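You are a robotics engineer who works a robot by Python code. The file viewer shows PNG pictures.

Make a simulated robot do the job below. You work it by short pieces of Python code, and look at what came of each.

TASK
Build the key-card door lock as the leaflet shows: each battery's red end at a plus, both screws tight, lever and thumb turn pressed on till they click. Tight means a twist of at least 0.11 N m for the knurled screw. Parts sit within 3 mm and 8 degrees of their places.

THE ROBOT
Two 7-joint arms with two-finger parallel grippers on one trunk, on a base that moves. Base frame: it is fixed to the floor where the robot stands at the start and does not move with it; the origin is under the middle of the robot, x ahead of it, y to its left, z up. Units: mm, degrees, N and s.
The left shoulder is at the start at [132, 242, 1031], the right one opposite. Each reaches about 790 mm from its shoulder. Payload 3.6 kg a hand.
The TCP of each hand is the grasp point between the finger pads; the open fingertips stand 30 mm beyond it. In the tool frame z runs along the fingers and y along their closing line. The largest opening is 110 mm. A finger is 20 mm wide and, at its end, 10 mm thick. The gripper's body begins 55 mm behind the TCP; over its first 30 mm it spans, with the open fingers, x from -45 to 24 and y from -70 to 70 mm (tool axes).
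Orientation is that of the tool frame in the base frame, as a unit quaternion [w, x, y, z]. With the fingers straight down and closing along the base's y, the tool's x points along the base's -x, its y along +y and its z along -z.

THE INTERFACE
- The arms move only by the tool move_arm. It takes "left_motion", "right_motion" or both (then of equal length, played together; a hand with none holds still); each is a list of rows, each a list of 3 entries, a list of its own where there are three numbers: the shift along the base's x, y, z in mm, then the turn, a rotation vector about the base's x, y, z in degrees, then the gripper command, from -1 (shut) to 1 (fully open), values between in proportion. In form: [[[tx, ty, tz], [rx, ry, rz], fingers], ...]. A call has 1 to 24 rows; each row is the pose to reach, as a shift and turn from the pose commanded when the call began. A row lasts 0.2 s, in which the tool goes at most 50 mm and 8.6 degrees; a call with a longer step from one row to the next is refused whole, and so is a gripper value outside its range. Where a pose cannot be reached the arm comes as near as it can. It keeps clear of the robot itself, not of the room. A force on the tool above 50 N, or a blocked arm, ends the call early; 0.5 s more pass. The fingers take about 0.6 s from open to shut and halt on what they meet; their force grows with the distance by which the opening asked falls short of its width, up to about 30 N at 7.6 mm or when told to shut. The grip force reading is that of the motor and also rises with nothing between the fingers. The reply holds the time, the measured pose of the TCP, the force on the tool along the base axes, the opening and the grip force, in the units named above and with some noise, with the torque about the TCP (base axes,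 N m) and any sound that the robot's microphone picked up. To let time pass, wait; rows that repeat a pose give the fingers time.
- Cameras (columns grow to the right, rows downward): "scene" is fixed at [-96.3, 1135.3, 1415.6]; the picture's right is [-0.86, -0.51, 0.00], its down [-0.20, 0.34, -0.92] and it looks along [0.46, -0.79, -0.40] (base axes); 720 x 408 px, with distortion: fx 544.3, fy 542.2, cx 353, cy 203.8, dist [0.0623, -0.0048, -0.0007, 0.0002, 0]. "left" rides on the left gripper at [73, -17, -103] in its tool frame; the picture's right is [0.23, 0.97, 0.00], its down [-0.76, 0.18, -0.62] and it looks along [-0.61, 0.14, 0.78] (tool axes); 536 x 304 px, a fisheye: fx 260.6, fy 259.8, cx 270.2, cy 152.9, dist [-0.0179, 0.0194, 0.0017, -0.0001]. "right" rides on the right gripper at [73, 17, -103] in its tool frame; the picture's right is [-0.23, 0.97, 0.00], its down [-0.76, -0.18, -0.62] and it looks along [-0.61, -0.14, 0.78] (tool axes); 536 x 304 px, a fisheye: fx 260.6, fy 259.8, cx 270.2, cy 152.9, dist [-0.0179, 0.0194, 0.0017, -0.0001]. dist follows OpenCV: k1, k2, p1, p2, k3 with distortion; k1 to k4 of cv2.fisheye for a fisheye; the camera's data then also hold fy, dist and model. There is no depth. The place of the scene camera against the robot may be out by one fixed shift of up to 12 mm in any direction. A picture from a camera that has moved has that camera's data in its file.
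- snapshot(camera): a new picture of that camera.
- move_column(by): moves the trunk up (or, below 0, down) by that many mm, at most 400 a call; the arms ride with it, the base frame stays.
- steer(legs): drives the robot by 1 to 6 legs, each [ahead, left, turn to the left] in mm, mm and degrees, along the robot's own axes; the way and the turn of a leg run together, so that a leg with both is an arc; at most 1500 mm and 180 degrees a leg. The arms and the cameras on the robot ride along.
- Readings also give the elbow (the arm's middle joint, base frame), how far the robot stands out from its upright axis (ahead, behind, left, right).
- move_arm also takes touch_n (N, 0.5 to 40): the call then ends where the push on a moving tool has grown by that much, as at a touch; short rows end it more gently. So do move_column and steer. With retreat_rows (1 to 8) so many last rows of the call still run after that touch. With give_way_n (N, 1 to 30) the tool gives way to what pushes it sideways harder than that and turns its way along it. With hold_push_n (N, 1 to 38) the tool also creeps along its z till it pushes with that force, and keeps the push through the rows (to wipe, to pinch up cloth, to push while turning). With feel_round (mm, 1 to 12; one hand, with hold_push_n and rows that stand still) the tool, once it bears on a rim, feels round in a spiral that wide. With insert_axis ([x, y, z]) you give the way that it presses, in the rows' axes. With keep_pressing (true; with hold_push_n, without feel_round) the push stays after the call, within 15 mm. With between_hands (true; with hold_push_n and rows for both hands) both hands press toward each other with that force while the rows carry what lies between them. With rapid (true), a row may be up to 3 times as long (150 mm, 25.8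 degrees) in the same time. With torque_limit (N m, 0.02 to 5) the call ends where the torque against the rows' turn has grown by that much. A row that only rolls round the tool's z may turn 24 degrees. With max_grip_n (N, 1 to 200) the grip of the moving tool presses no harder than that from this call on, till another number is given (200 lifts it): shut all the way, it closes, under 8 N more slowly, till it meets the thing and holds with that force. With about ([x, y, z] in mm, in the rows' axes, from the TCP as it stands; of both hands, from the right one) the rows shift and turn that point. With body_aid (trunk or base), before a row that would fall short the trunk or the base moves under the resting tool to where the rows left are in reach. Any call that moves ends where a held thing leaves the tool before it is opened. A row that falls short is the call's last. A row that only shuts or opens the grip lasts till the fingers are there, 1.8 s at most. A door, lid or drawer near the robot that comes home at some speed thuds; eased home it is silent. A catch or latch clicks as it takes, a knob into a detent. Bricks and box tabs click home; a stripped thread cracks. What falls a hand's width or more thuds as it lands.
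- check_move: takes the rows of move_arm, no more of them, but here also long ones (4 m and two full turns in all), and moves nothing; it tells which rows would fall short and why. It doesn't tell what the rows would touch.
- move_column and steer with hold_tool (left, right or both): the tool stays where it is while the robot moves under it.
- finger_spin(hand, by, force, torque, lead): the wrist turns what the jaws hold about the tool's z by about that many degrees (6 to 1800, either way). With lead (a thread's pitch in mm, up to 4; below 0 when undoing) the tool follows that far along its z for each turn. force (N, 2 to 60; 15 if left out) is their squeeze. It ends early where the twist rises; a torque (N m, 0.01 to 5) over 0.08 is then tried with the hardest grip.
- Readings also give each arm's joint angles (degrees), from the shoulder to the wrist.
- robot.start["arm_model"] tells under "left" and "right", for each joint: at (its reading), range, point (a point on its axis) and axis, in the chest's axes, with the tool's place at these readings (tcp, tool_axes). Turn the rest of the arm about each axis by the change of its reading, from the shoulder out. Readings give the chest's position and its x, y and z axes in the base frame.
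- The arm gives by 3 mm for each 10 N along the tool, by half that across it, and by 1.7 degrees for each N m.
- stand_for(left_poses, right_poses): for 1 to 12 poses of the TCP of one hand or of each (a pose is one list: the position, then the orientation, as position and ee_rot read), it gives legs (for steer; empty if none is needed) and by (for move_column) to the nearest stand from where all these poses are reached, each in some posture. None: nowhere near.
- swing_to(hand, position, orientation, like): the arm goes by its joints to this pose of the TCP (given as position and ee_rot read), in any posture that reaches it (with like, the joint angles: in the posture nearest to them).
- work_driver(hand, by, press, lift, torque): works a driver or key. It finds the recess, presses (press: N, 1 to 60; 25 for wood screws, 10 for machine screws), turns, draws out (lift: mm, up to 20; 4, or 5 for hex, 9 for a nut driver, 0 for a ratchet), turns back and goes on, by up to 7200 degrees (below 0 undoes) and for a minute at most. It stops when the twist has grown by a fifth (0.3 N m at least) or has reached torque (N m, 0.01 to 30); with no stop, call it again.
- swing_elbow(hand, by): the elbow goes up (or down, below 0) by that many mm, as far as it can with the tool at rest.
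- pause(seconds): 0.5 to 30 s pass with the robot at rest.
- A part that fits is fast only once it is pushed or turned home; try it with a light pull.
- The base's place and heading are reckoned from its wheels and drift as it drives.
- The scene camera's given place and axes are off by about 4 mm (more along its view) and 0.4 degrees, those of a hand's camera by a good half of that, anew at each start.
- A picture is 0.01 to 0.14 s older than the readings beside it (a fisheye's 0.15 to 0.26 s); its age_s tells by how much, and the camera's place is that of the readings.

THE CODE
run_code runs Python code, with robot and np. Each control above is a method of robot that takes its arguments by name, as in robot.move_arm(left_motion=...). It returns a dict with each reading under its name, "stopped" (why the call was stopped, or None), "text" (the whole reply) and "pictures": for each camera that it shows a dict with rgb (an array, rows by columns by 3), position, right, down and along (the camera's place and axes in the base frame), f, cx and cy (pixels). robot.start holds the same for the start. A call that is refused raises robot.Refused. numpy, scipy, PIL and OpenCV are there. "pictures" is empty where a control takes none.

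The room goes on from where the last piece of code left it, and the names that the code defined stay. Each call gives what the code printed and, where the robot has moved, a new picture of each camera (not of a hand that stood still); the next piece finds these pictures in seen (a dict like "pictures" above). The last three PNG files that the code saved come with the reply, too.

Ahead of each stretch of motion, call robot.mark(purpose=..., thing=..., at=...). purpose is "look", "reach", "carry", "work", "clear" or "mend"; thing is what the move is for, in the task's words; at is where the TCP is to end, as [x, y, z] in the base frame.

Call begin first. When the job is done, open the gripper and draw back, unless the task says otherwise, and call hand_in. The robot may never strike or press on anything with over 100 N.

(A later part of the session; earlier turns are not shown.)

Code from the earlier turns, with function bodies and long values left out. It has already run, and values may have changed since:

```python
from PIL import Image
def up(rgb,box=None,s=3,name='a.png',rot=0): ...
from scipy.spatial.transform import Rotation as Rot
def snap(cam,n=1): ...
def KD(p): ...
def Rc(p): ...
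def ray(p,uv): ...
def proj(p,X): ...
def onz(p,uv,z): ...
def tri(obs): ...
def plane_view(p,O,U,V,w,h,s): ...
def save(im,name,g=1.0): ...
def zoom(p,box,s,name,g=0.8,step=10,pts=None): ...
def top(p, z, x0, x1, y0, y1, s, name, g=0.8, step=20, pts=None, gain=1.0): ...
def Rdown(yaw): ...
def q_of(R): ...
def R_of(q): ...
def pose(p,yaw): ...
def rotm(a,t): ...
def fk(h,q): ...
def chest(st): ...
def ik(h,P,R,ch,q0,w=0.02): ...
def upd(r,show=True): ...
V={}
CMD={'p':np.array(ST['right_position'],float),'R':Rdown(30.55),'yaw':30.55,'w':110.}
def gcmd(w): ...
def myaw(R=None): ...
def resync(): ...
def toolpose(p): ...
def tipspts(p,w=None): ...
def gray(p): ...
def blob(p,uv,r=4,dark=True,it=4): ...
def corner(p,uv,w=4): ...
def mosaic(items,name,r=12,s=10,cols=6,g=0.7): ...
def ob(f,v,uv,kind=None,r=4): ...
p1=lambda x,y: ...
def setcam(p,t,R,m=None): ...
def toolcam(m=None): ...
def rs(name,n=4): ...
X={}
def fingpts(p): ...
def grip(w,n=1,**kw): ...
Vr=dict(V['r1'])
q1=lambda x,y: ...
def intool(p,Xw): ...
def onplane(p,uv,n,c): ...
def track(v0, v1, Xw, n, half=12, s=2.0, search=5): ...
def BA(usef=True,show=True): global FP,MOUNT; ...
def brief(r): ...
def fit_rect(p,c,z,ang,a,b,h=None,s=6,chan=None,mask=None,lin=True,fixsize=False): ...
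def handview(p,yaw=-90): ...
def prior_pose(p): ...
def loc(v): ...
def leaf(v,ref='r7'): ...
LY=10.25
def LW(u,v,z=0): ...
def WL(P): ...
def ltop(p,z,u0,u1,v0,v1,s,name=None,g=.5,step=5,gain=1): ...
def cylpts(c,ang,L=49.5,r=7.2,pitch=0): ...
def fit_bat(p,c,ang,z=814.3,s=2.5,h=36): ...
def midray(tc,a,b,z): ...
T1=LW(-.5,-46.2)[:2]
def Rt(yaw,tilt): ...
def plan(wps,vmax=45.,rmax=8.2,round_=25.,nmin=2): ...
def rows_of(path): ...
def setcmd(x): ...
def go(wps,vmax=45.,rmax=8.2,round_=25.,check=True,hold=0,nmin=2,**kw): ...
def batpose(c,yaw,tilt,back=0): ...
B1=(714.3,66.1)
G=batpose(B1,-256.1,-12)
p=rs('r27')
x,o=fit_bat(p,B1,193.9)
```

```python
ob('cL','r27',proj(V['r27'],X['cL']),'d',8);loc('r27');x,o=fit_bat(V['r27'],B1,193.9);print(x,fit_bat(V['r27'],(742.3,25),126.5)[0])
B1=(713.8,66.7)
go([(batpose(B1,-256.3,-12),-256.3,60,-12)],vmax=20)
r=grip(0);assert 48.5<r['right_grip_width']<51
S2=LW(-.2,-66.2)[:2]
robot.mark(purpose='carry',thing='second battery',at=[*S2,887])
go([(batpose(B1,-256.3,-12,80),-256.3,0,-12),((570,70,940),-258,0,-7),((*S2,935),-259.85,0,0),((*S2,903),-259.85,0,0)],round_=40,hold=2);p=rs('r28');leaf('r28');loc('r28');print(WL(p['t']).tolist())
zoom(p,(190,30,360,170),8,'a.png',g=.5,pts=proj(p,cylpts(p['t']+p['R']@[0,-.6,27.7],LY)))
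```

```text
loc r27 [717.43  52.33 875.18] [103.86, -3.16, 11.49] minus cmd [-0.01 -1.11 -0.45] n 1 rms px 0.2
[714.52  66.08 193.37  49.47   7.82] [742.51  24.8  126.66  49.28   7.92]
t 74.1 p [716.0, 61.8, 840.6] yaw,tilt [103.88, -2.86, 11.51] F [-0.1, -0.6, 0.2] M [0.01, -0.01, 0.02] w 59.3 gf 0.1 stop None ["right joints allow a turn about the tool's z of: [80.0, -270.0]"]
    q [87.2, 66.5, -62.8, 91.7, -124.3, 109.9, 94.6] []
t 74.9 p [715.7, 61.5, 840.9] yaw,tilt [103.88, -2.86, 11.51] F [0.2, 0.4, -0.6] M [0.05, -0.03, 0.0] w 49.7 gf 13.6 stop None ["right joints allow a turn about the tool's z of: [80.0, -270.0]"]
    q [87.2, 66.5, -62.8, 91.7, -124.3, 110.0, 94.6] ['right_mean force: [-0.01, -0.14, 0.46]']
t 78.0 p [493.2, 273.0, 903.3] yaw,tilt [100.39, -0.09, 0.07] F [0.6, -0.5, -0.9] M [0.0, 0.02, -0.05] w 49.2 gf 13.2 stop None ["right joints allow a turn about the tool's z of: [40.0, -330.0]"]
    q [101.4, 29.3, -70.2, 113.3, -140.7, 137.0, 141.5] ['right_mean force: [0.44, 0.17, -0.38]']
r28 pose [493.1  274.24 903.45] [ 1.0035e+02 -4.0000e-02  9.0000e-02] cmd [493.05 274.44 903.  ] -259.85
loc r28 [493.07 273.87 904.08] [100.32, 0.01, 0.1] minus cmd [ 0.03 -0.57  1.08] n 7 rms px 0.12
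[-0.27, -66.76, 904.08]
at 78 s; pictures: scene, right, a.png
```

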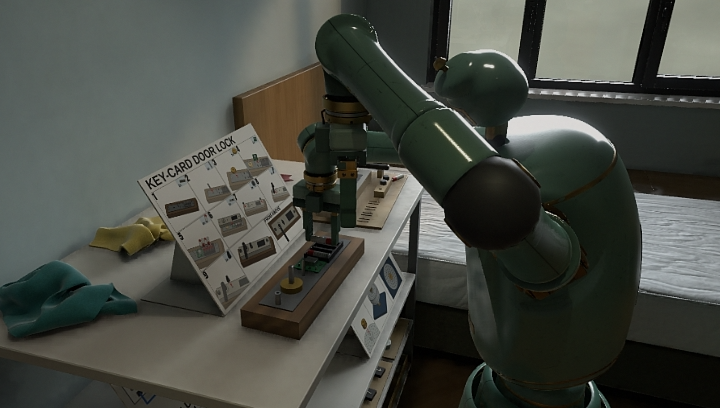

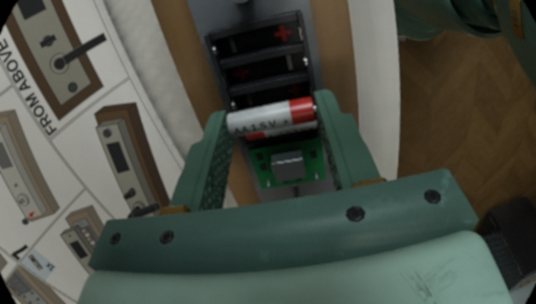

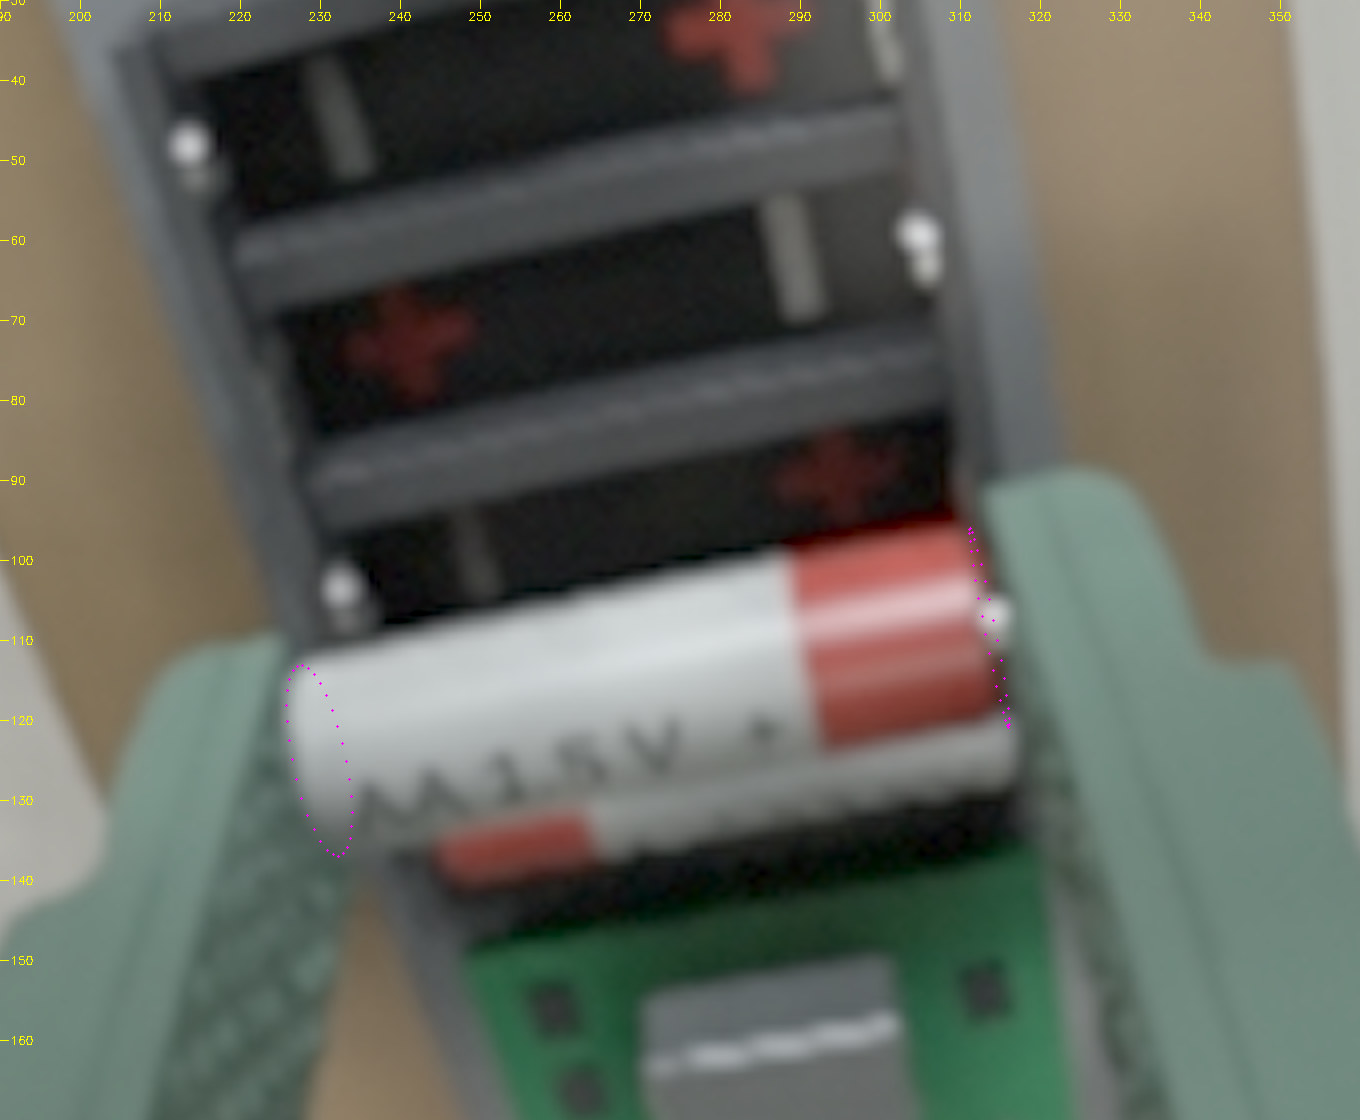

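```python
def drop_bat(u,v,yaw,name):
    T=LW(u,v)[:2]
    r=go([((*T,896),yaw,0),((*T,880),yaw,0)],vmax=3,round_=2,touch_n=3)
    assert r['stopped'] and 884<CMD['p'][2]<888.5, 'unexpected height'
    robot.mark(purpose='clear',thing='battery',at=[*T,935])
    grip(60)
    p=rs(name);p['sig']=(.7,.1);leaf(name);loc(name);print(WL(p['t']).tolist())
    zoom(p,(190,50,360,200),7,'a.png',g=.5,pts=proj(p,np.vstack([cylpts(LW(0,vv,852.2),LY) for vv in (-46.1,-66.1,-86.1,-106.1) if vv>v-3])))
drop_bat(0.,-65.8,-259.9,'r29')
```

```text
t 80.2 p [491.9, 275.0, 886.2] yaw,tilt [100.39, -0.09, 0.07] F [0.0, -0.1, 0.0] M [0.02, 0.0, 0.03] w 49.2 gf 13.6 stop stopped in row 9 (right hand): the force on the tool changed by as much as was asked; the commanded pose now lies on the row's line, as far along as the tool got ["right joints allow a turn about the tool's z of: [40.0, -330.0]"]
    q [99.1, 29.4, -71.0, 113.6, -142.0, 135.2, 142.3] []
    now [493.17 274.87 886.5 ]
t 80.8 p [492.8, 273.6, 884.7] yaw,tilt [99.82, -0.09, 0.07] F [-0.3, -0.5, -0.2] M [0.02, -0.02, 0.0] w 59.4 gf 0.0 stop None ["right joints allow a turn about the tool's z of: [40.0, -330.0]"]
    q [98.9, 29.5, -70.9, 113.7, -142.1, 135.2, 142.8] ['right_mean force: [0.05, -0.2, -0.16]']
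r29 pose [493.12 274.64 886.18] [ 9.984e+01 -1.200e-01  8.000e-02] cmd [493.17 274.87 886.5 ] -259.9
loc r29 [493.36 273.94 886.19] [99.83, -0.08, 0.09] minus cmd [ 0.19 -0.93 -0.3 ] n 5 rms px 0.19
[0.02, -66.75, 886.19]
at 81 s; pictures: scene, right, a.png
```

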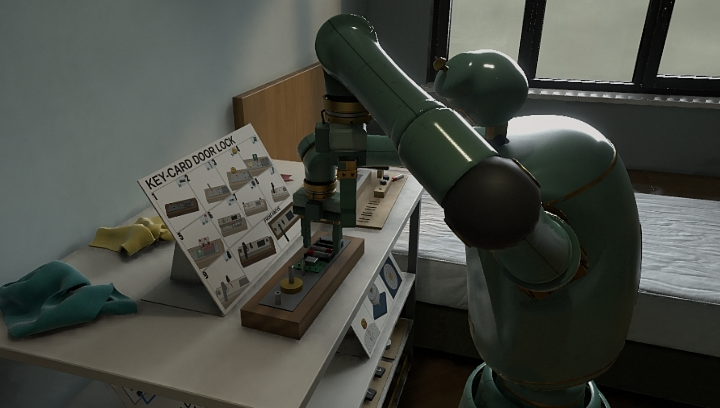

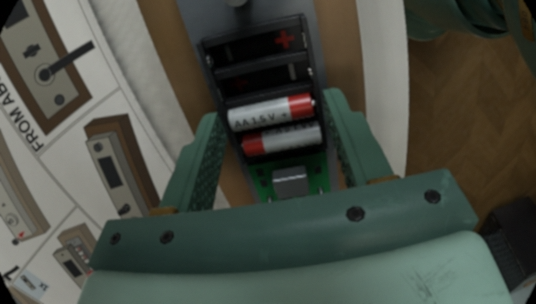

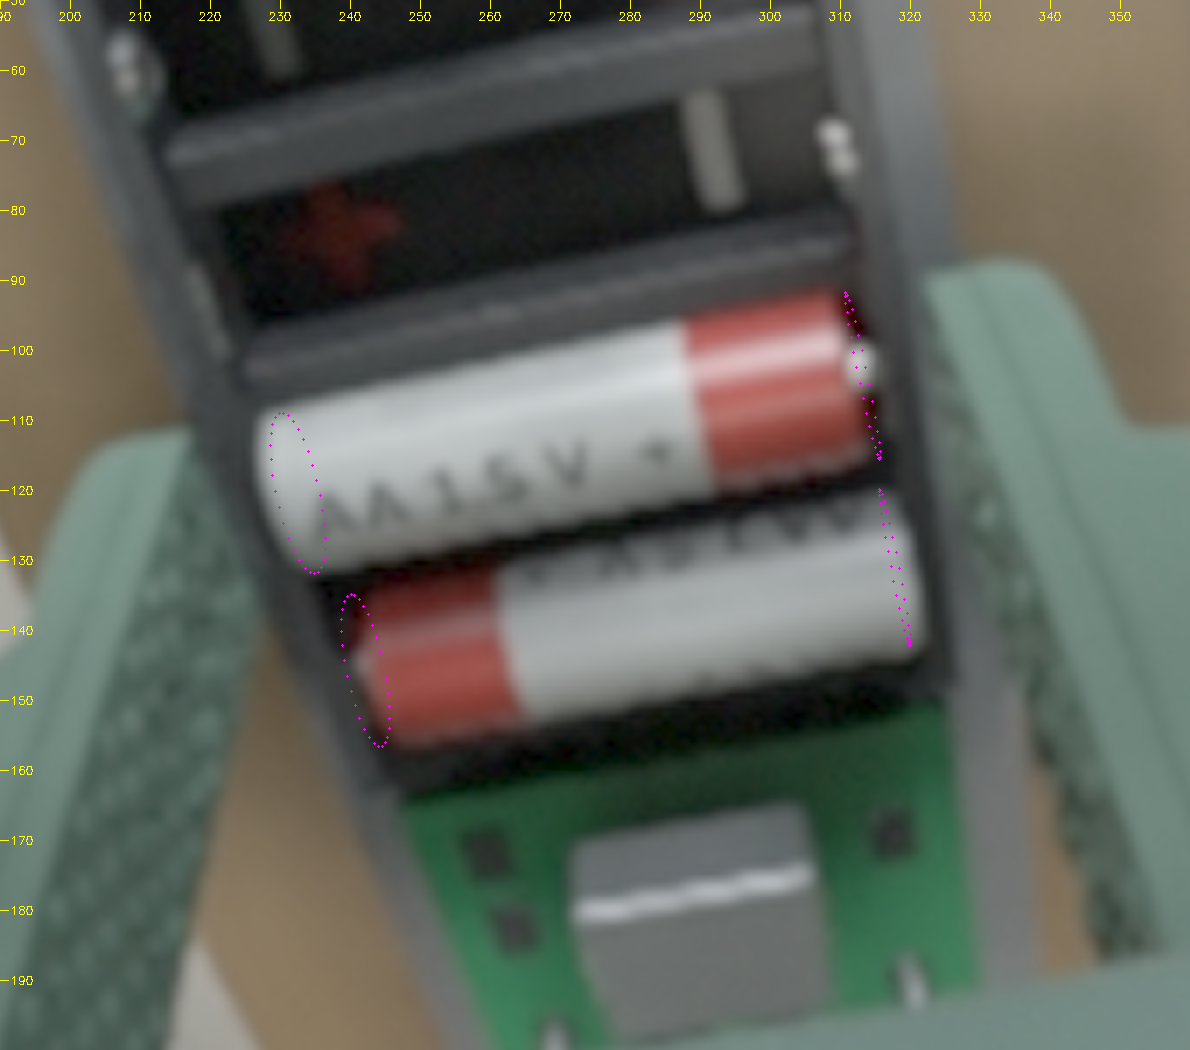

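```python
Image.fromarray(np.vstack([np.hstack([top(V[v],z,560,670,-345,-225,5,None,step=10,g=.7) for v in ('r3','r4','r1')]) for z in (814.3,827)])).save('a.png')
print(tri([(V['r17'],(300,160)),(V['r1'],proj(Vr,[779,-322,812]))]),tri([(V['r3'],(310,186)),(V['r1'],proj(Vr,[657,-344,812]))]))
```

```text
(array([ 737.5, -274.9,  848.7]), array([0.2, 0.2])) (array([ 626.5, -294.4,  849.8]), array([1.1, 1.1]))
at 81 s; pictures: a.png
```

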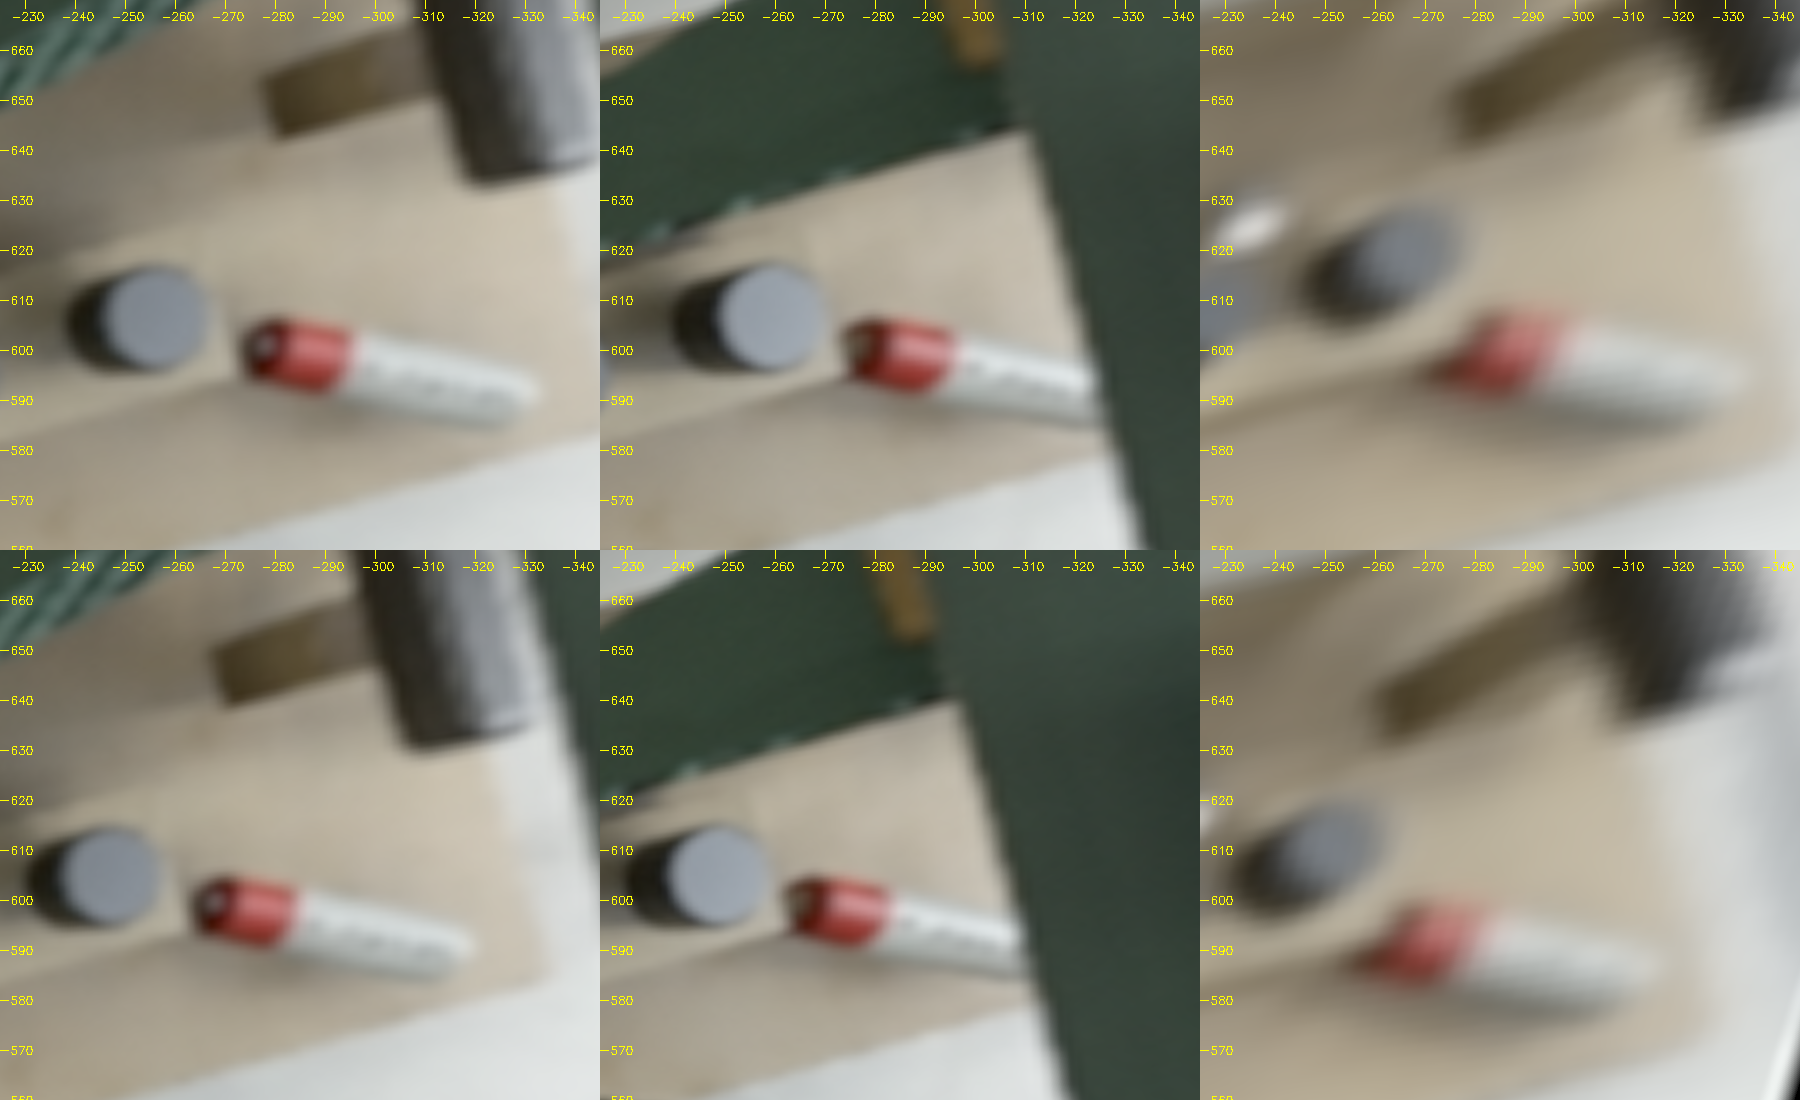

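```python
B4=(595.3,-304)
robot.mark(purpose='reach',thing='third battery',at=[*B4,842])
go([((*CMD['p'][:2],935),-259.9,60),((*B4,930),-191,58),((*B4,885),-191,58)],round_=35,hold=2);p=rs('r30')
x,o=fit_bat(p,(595.3,-303),79);print(x);Image.fromarray(o).save('a.png')
Image.fromarray(np.hstack([top(p,z,555,650,-350,-220,6,None,step=5,g=.7) for z in (814.3,827)])).save('b.png')
```

```text
t 84.7 p [594.2, -304.8, 884.8] yaw,tilt [168.98, -0.22, 0.14] F [1.0, -0.7, 0.2] M [0.01, 0.0, -0.01] w 59.4 gf 0.0 stop None ["right joints allow a turn about the tool's z of: [210.0, -160.0]"]
    q [101.0, 118.1, -79.1, 98.7, -124.4, 115.8, -16.0] ['right_mean force: [-0.08, 0.04, -0.55]']
r30 pose [ 594.91 -304.07  884.97] [ 1.6903e+02 -3.3000e-01  1.1000e-01] cmd [ 595.3 -304.   885. ] -191.0
[ 596.11 -301.39   77.78   50.07    7.49]
at 85 s; pictures: scene, right, a.png, b.png
```

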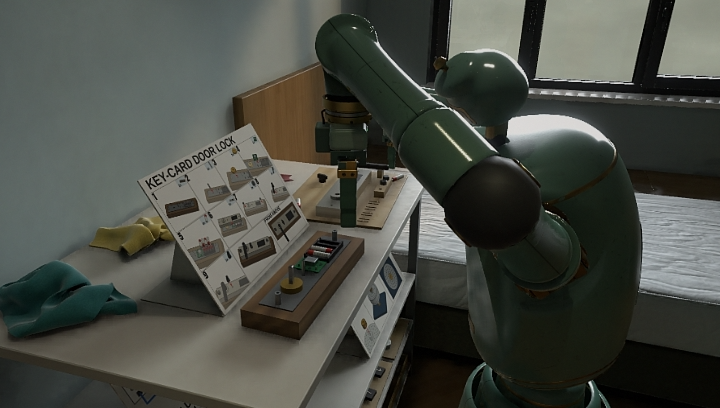

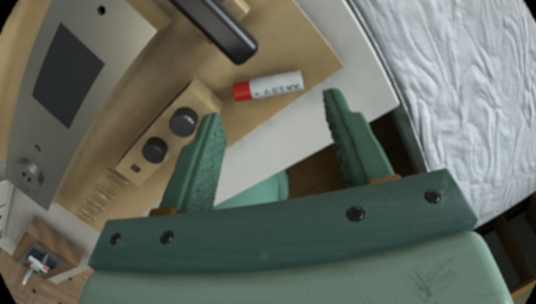

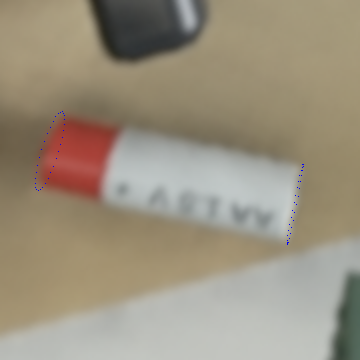

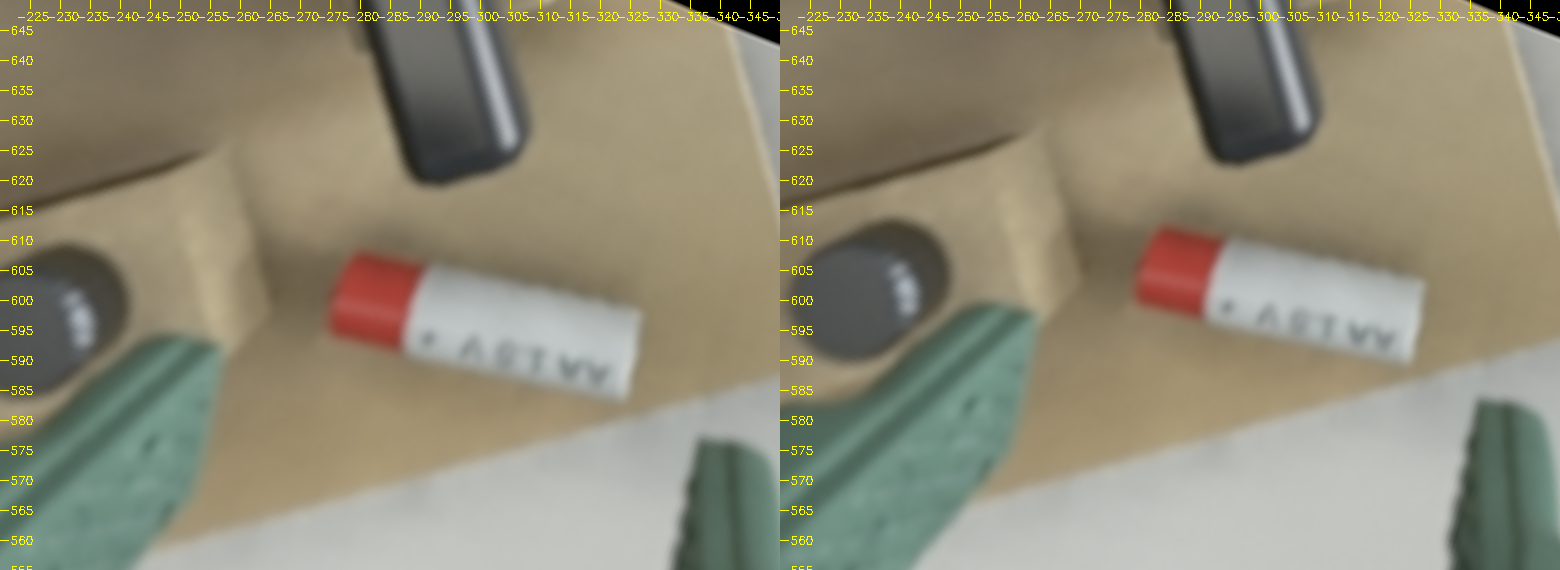

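```python
p=V['r30'];it=[ob('cR','r30',proj(p,X['cR']),'d',7)]+[ob(f,'r30',proj(p,X[f]),'c') for f in ['pad_nl','pad_fl','pad_nr','pad_fr']];loc('r30')
x,o=fit_bat(p,(596,-301.4),78);print(x)
a=np.array([np.cos(np.radians(x[2])),np.sin(np.radians(x[2]))]);b=np.array([a[1],-a[0]]);G=x[:2]+a*(.3-1.6)+b*5.5-(p['t']-CMD['p'])[:2]
CMD['w']=55.5
go([((*G,860),x[2]-270,55.5)],vmax=20,hold=2);p=rs('r31')
it+=[ob('cR','r31',proj(p,X['cR']),'d',7)]+[ob(f,'r31',proj(p,X[f]),'c') for f in ['pad_nl','pad_fl','pad_nr','pad_fr']];loc('r31');mosaic(it,'c.png',cols=5)
y0=-(p['w']/2+.4)
foot=lambda z:[p['t']+p['R']@[xx,yy,p['t'][2]-z] for xx in np.linspace(-9.7,9.7,11) for yy in (y0,y0-11,-y0)]
Image.fromarray(np.hstack([top(V['r30'],z,575,635,-335,-245,9,None,step=10,g=.7,pts=foot(z)) for z in (814.3,827)])).save('b.png')
zoom(p,(170,40,350,150),7,'a.png',pts=proj(p,foot(814.3)+foot(827)))
```

```text
loc r30 [ 594.29 -304.34  885.05] [169.07, -0.34, 0.15] minus cmd [-1.01 -0.34  0.05] n 5 rms px 1.04
[ 595.44 -301.59   77.83   50.09    7.49]
t 85.8 p [602.3, -304.6, 859.5] yaw,tilt [167.71, -0.09, 0.24] F [-0.6, -0.6, 0.3] M [-0.01, -0.02, 0.02] w 55.6 gf 0.0 stop None ["right joints allow a turn about the tool's z of: [210.0, -160.0]"]
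    q [103.1, 117.2, -84.5, 97.8, -123.1, 110.5, -12.2] ['right_mean force: [0.1, -0.17, 0.1]']
r31 pose [ 601.59 -303.82  859.83] [ 1.6773e+02 -1.0000e-01  2.4000e-01] cmd [ 601.56 -303.69  860.  ] -192.17
loc r31 [ 600.73 -304.65  859.6 ] [167.75, -0.12, 0.27] minus cmd [-0.83 -0.97 -0.4 ] n 5 rms px 1.26
at 86 s; pictures: scene, right, c.png, b.png, a.png
```

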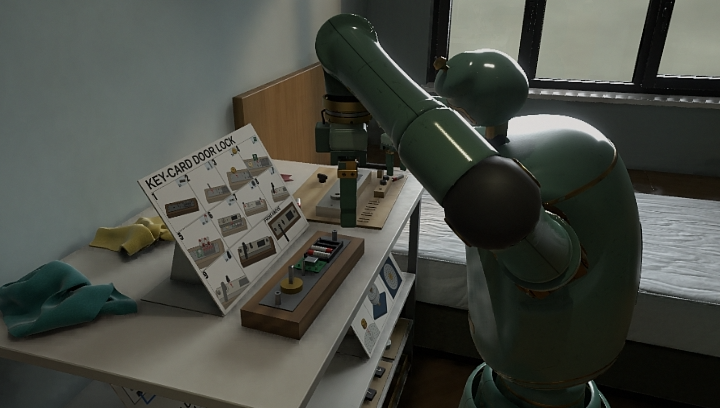

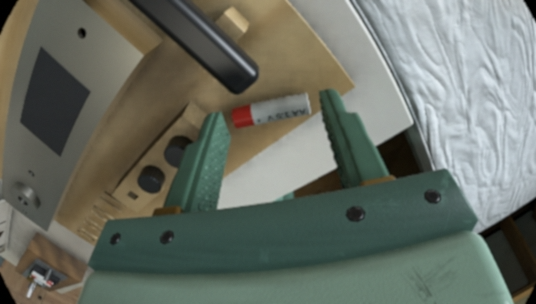

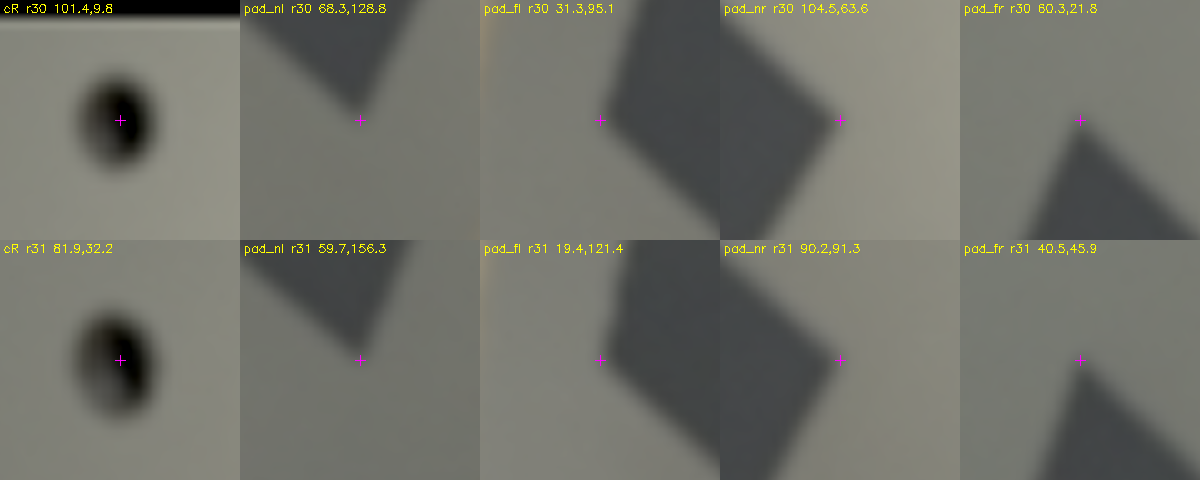

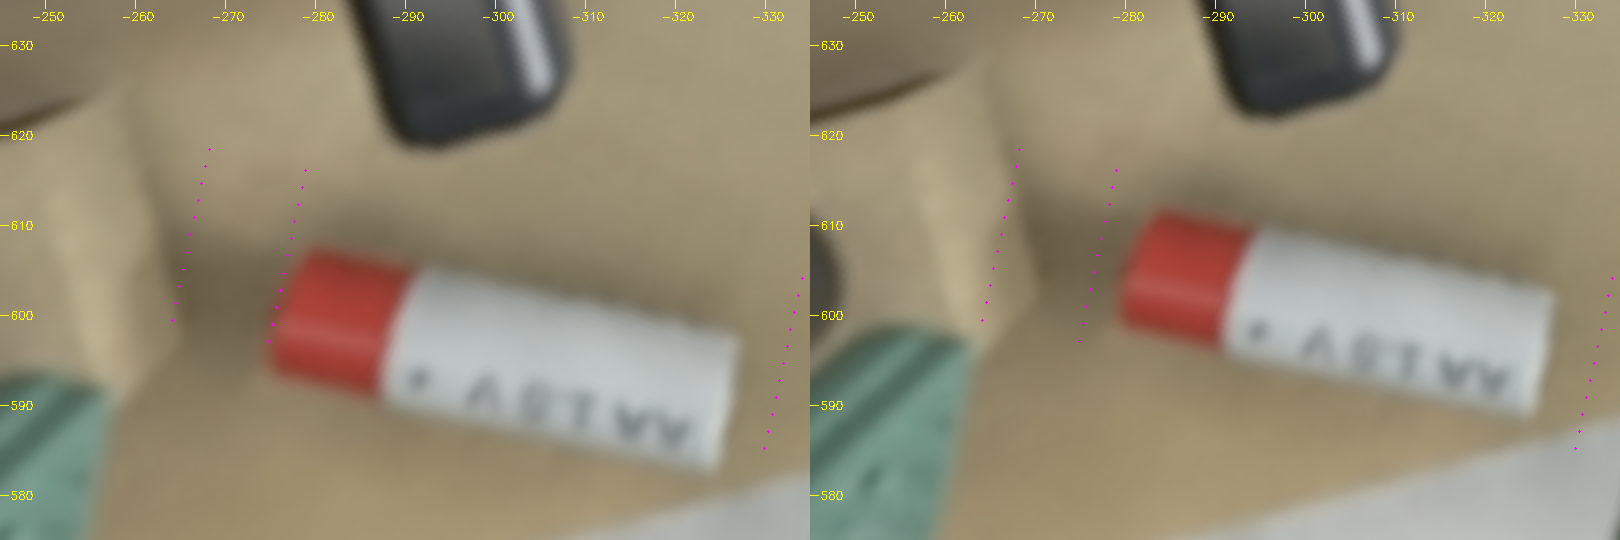

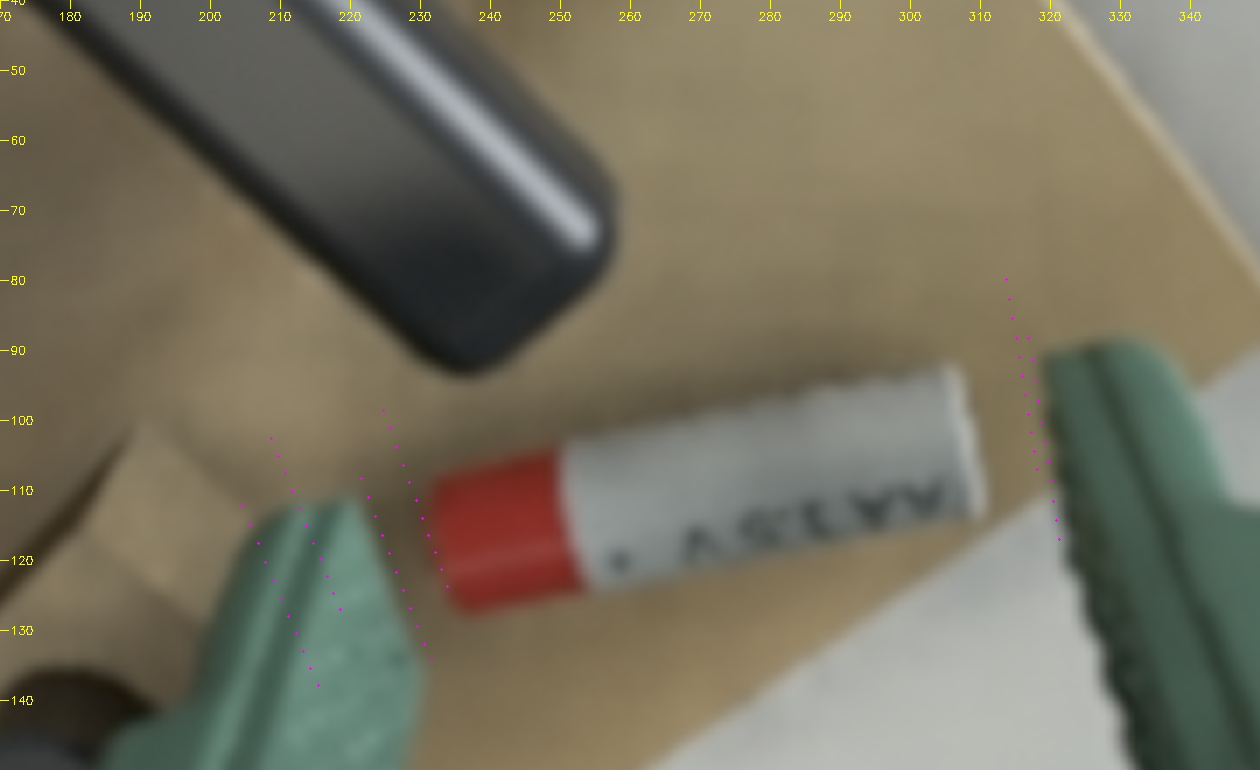

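```python
p=V['r31'];x,o=fit_bat(p,(595.5,-301.6),78);print(x,intool(p,[x[0],x[1],814.3]))
G=CMD['p'][:2]+a*.6-b*.3
r=go([((*G,857),CMD['yaw'],55.5),((*G,841.7),CMD['yaw'],55.5)],vmax=3.5,round_=1,touch_n=3)
if not r['stopped']:
    grip(0);p=rs('r32');zoom(p,(190,60,350,170),7,'a.png')
```

```text
[ 595.7  -301.44   78.     49.92    7.21] [-5.46001911 -1.88823532 45.32504187]
t 87.5 p [602.2, -303.7, 842.4] yaw,tilt [167.83, -0.09, 0.24] F [-0.1, -0.7, 0.2] M [0.02, 0.01, 0.01] w 55.6 gf 0.0 stop None ["right joints allow a turn about the tool's z of: [200.0, -160.0]"]
    q [104.1, 117.1, -88.2, 98.2, -122.1, 106.7, -10.1] []
t 88.4 p [601.9, -304.0, 842.1] yaw,tilt [167.71, -0.01, -0.11] F [0.4, 0.9, 0.3] M [0.02, -0.01, -0.02] w 49.8 gf 14.7 stop None ["right joints allow a turn about the tool's z of: [200.0, -160.0]"]
    q [104.1, 117.2, -88.2, 98.4, -122.3, 106.5, -9.8] ['right_mean force: [-0.16, 0.0, 0.11]']
r32 pose [ 601.36 -303.02  841.63] [ 1.6778e+02  4.0000e-02 -2.0000e-02] cmd [ 601.39 -303.04  841.7 ] -192.17
at 88 s; pictures: scene, right, a.png
```

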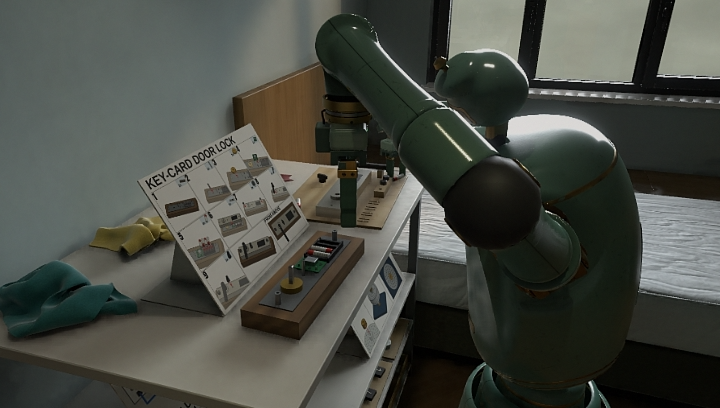

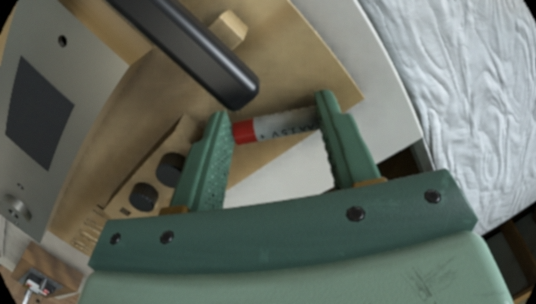

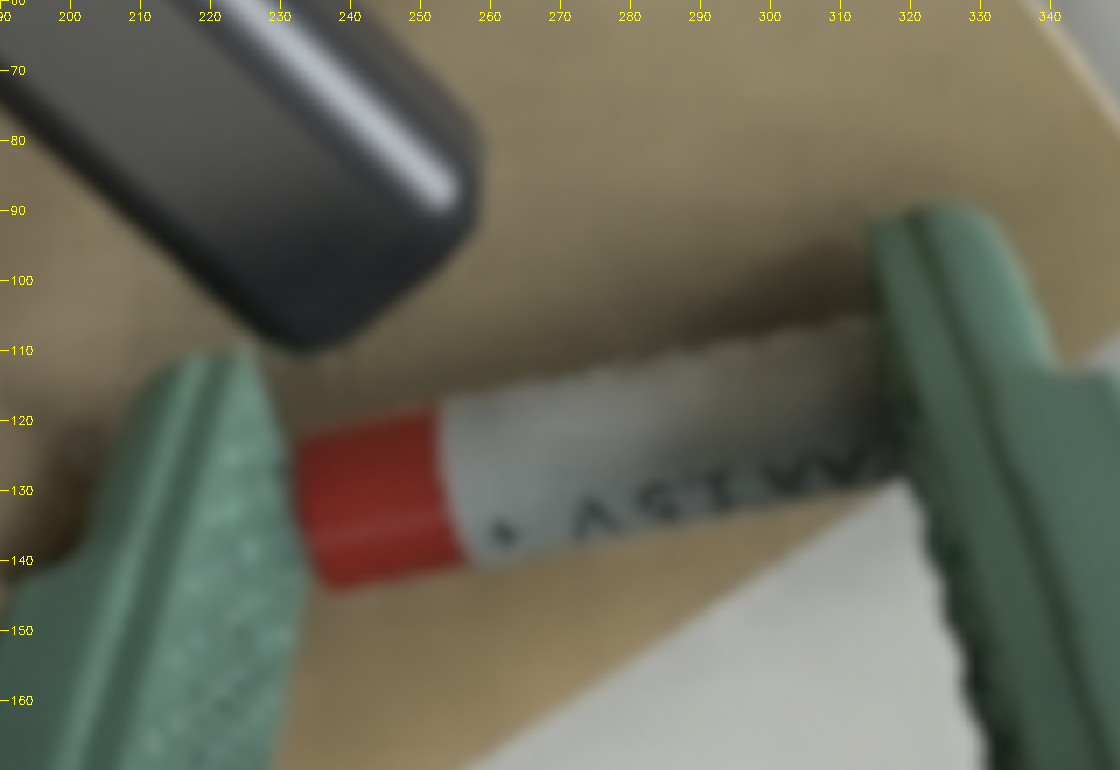

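```python
tc=toolcam();m=midray(tc,(272,113.7),(277,137.5),27.4);print(m)
v3=-85.8+m[0];S3=LW(-.3,v3)[:2]
robot.mark(purpose='carry',thing='third battery',at=[*S3,887])
go([((*(CMD['p'][:2]-a*2),935),-192.2,0),((*S3,940),-259.85,0),((*S3,903),-259.85,0)],round_=40,hold=2);p=rs('r33');leaf('r33');it=[ob('postR','r33',proj(p,X['postR']),'d',7)];loc('r33');print(WL(p['t']).tolist(),it[0][1],proj(p,X['postR']))
zoom(p,(190,10,360,170),7,'a.png',g=.5,pts=proj(p,cylpts(p['t']+p['R']@[m[0],.6,27.4],LY)))
```

```text
[-6.29835074  0.04794214 27.4       ]
t 92.3 p [498.4, 249.8, 903.5] yaw,tilt [100.55, 0.18, -0.15] F [-0.2, 0.1, 0.2] M [0.02, -0.01, 0.01] w 49.8 gf 14.2 stop None ["right joints allow a turn about the tool's z of: [50.0, -330.0]"]
    q [103.4, 34.4, -72.5, 117.1, -135.9, 133.1, 143.6] ['right_mean force: [-0.54, 0.47, -0.23]']
r33 pose [497.65 249.25 903.21] [100.44   0.17  -0.14] cmd [497.56 248.93 903.  ] -259.85
loc r33 [497.71 249.62 903.28] [100.34, 0.16, -0.15] minus cmd [0.15 0.68 0.28] n 5 rms px 0.24
[-0.03, -91.45, 903.28] [252.31344113  34.81757924] [252.39150346  35.36650912]
at 92 s; pictures: scene, right, a.png
```

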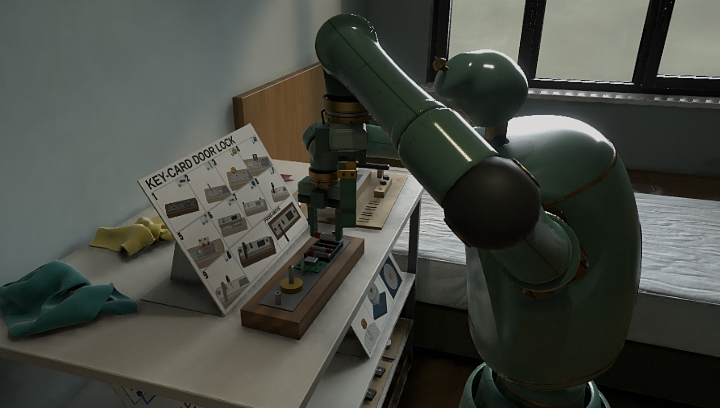

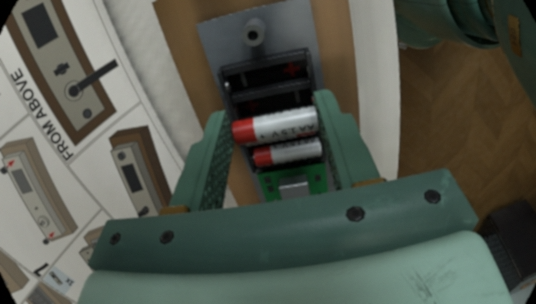

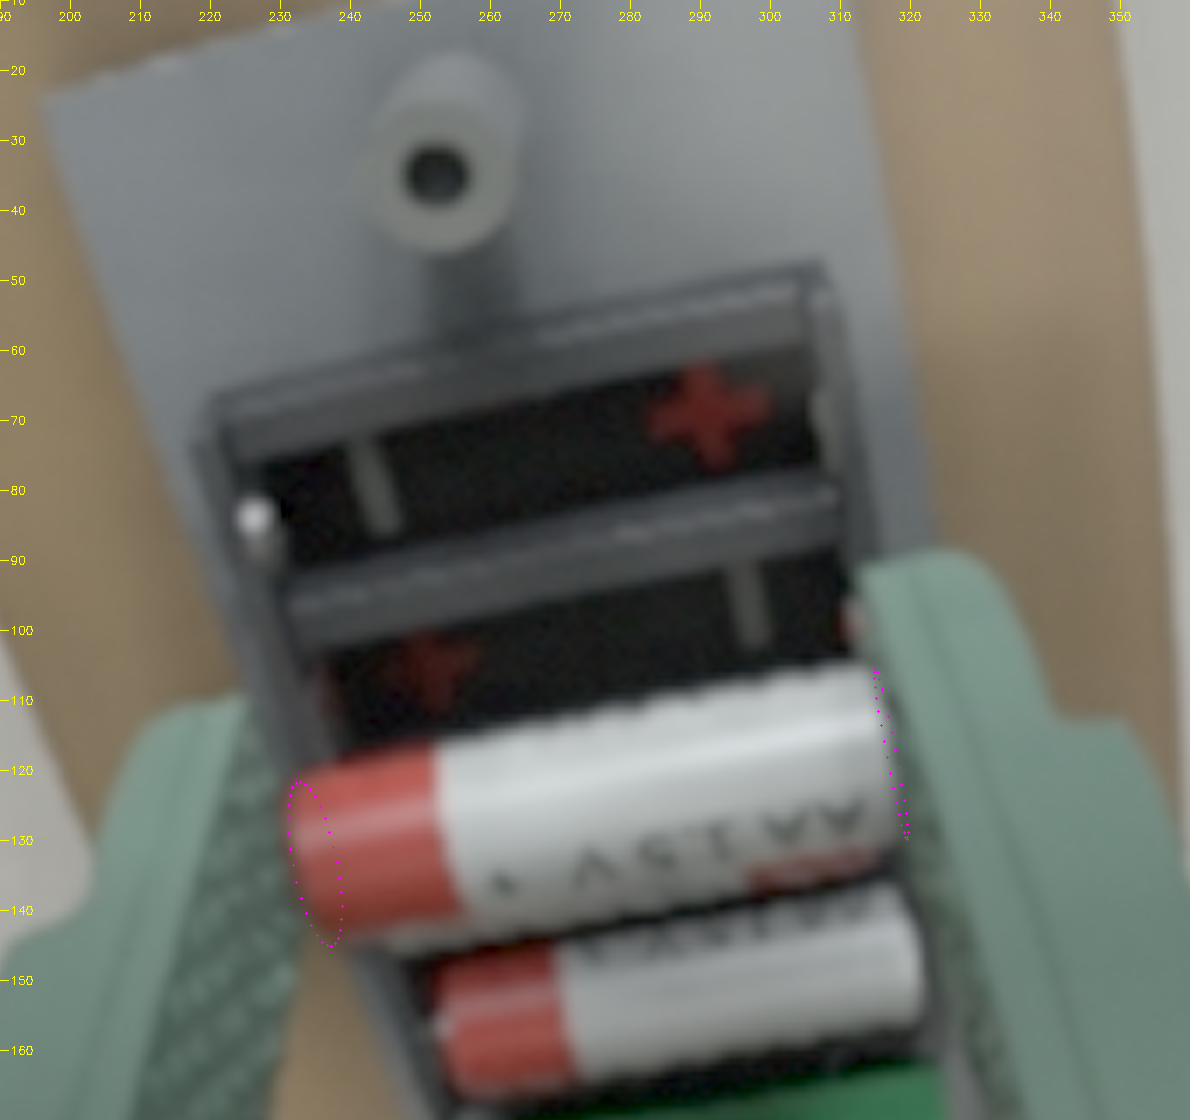

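```python
drop_bat(-.4,-92.2,-259.9,'r34')
B2=(741.95,25.4)
robot.mark(purpose='reach',thing='fourth battery',at=[*B2,842])
go([((*CMD['p'][:2],935),-257,62),((570,25,935),-205,64),((*B2,915),-143.45,64),((*B2,875),-143.45,64)],round_=40,hold=2);p=rs('r35')
x,o=fit_bat(p,B2,126.5);print(x);Image.fromarray(o).save('b.png')
```

```text
t 94.6 p [496.8, 248.5, 885.3] yaw,tilt [100.55, 0.26, -0.22] F [1.1, 0.1, -0.3] M [0.01, -0.02, -0.02] w 49.8 gf 14.1 stop stopped in row 9 (right hand): the force on the tool changed by as much as was asked; the commanded pose now lies on the row's line, as far along as the tool got ["right joints allow a turn about the tool's z of: [40.0, -330.0]"]
    q [101.2, 34.8, -73.2, 118.0, -137.2, 131.5, 144.7] []
    now [497.48 248.82 885.78]
t 95.3 p [496.9, 248.7, 884.9] yaw,tilt [99.98, 0.19, -0.31] F [1.2, 0.4, 0.3] M [-0.03, -0.01, -0.02] w 59.6 gf 0.2 stop None ["right joints allow a turn about the tool's z of: [40.0, -330.0]"]
    q [101.1, 34.7, -73.2, 117.9, -137.3, 131.5, 145.0] ['right_mean force: [-0.15, -0.36, -0.06]']
r34 pose [497.31 248.77 885.78] [99.92  0.17 -0.24] cmd [497.48 248.82 885.78] -259.9
loc r34 [497.29 248.63 885.77] [99.89, 0.17, -0.24] minus cmd [-0.18 -0.18 -0.  ] n 4 rms px 0.21
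[-0.61, -92.35, 885.77]
t 99.1 p [741.8, 24.3, 876.7] yaw,tilt [-143.38, -0.14, 0.07] F [0.3, 0.4, -0.9] M [-0.02, 0.05, 0.0] w 62.6 gf 0.1 stop None ["right joints allow a turn about the tool's z of: [210.0, -150.0]"]
    q [112.7, 65.5, -90.0, 85.6, -126.8, 115.7, -24.4] ['right_mean force: [0.34, -0.27, -0.28]']
r35 pose [741.91  25.3  875.38] [-1.4341e+02 -2.3000e-01  3.0000e-02] cmd [741.95  25.4  875.  ] -143.45
[741.5   24.83 125.57  50.12   7.95]
at 99 s; pictures: scene, right, a.png, b.png
```

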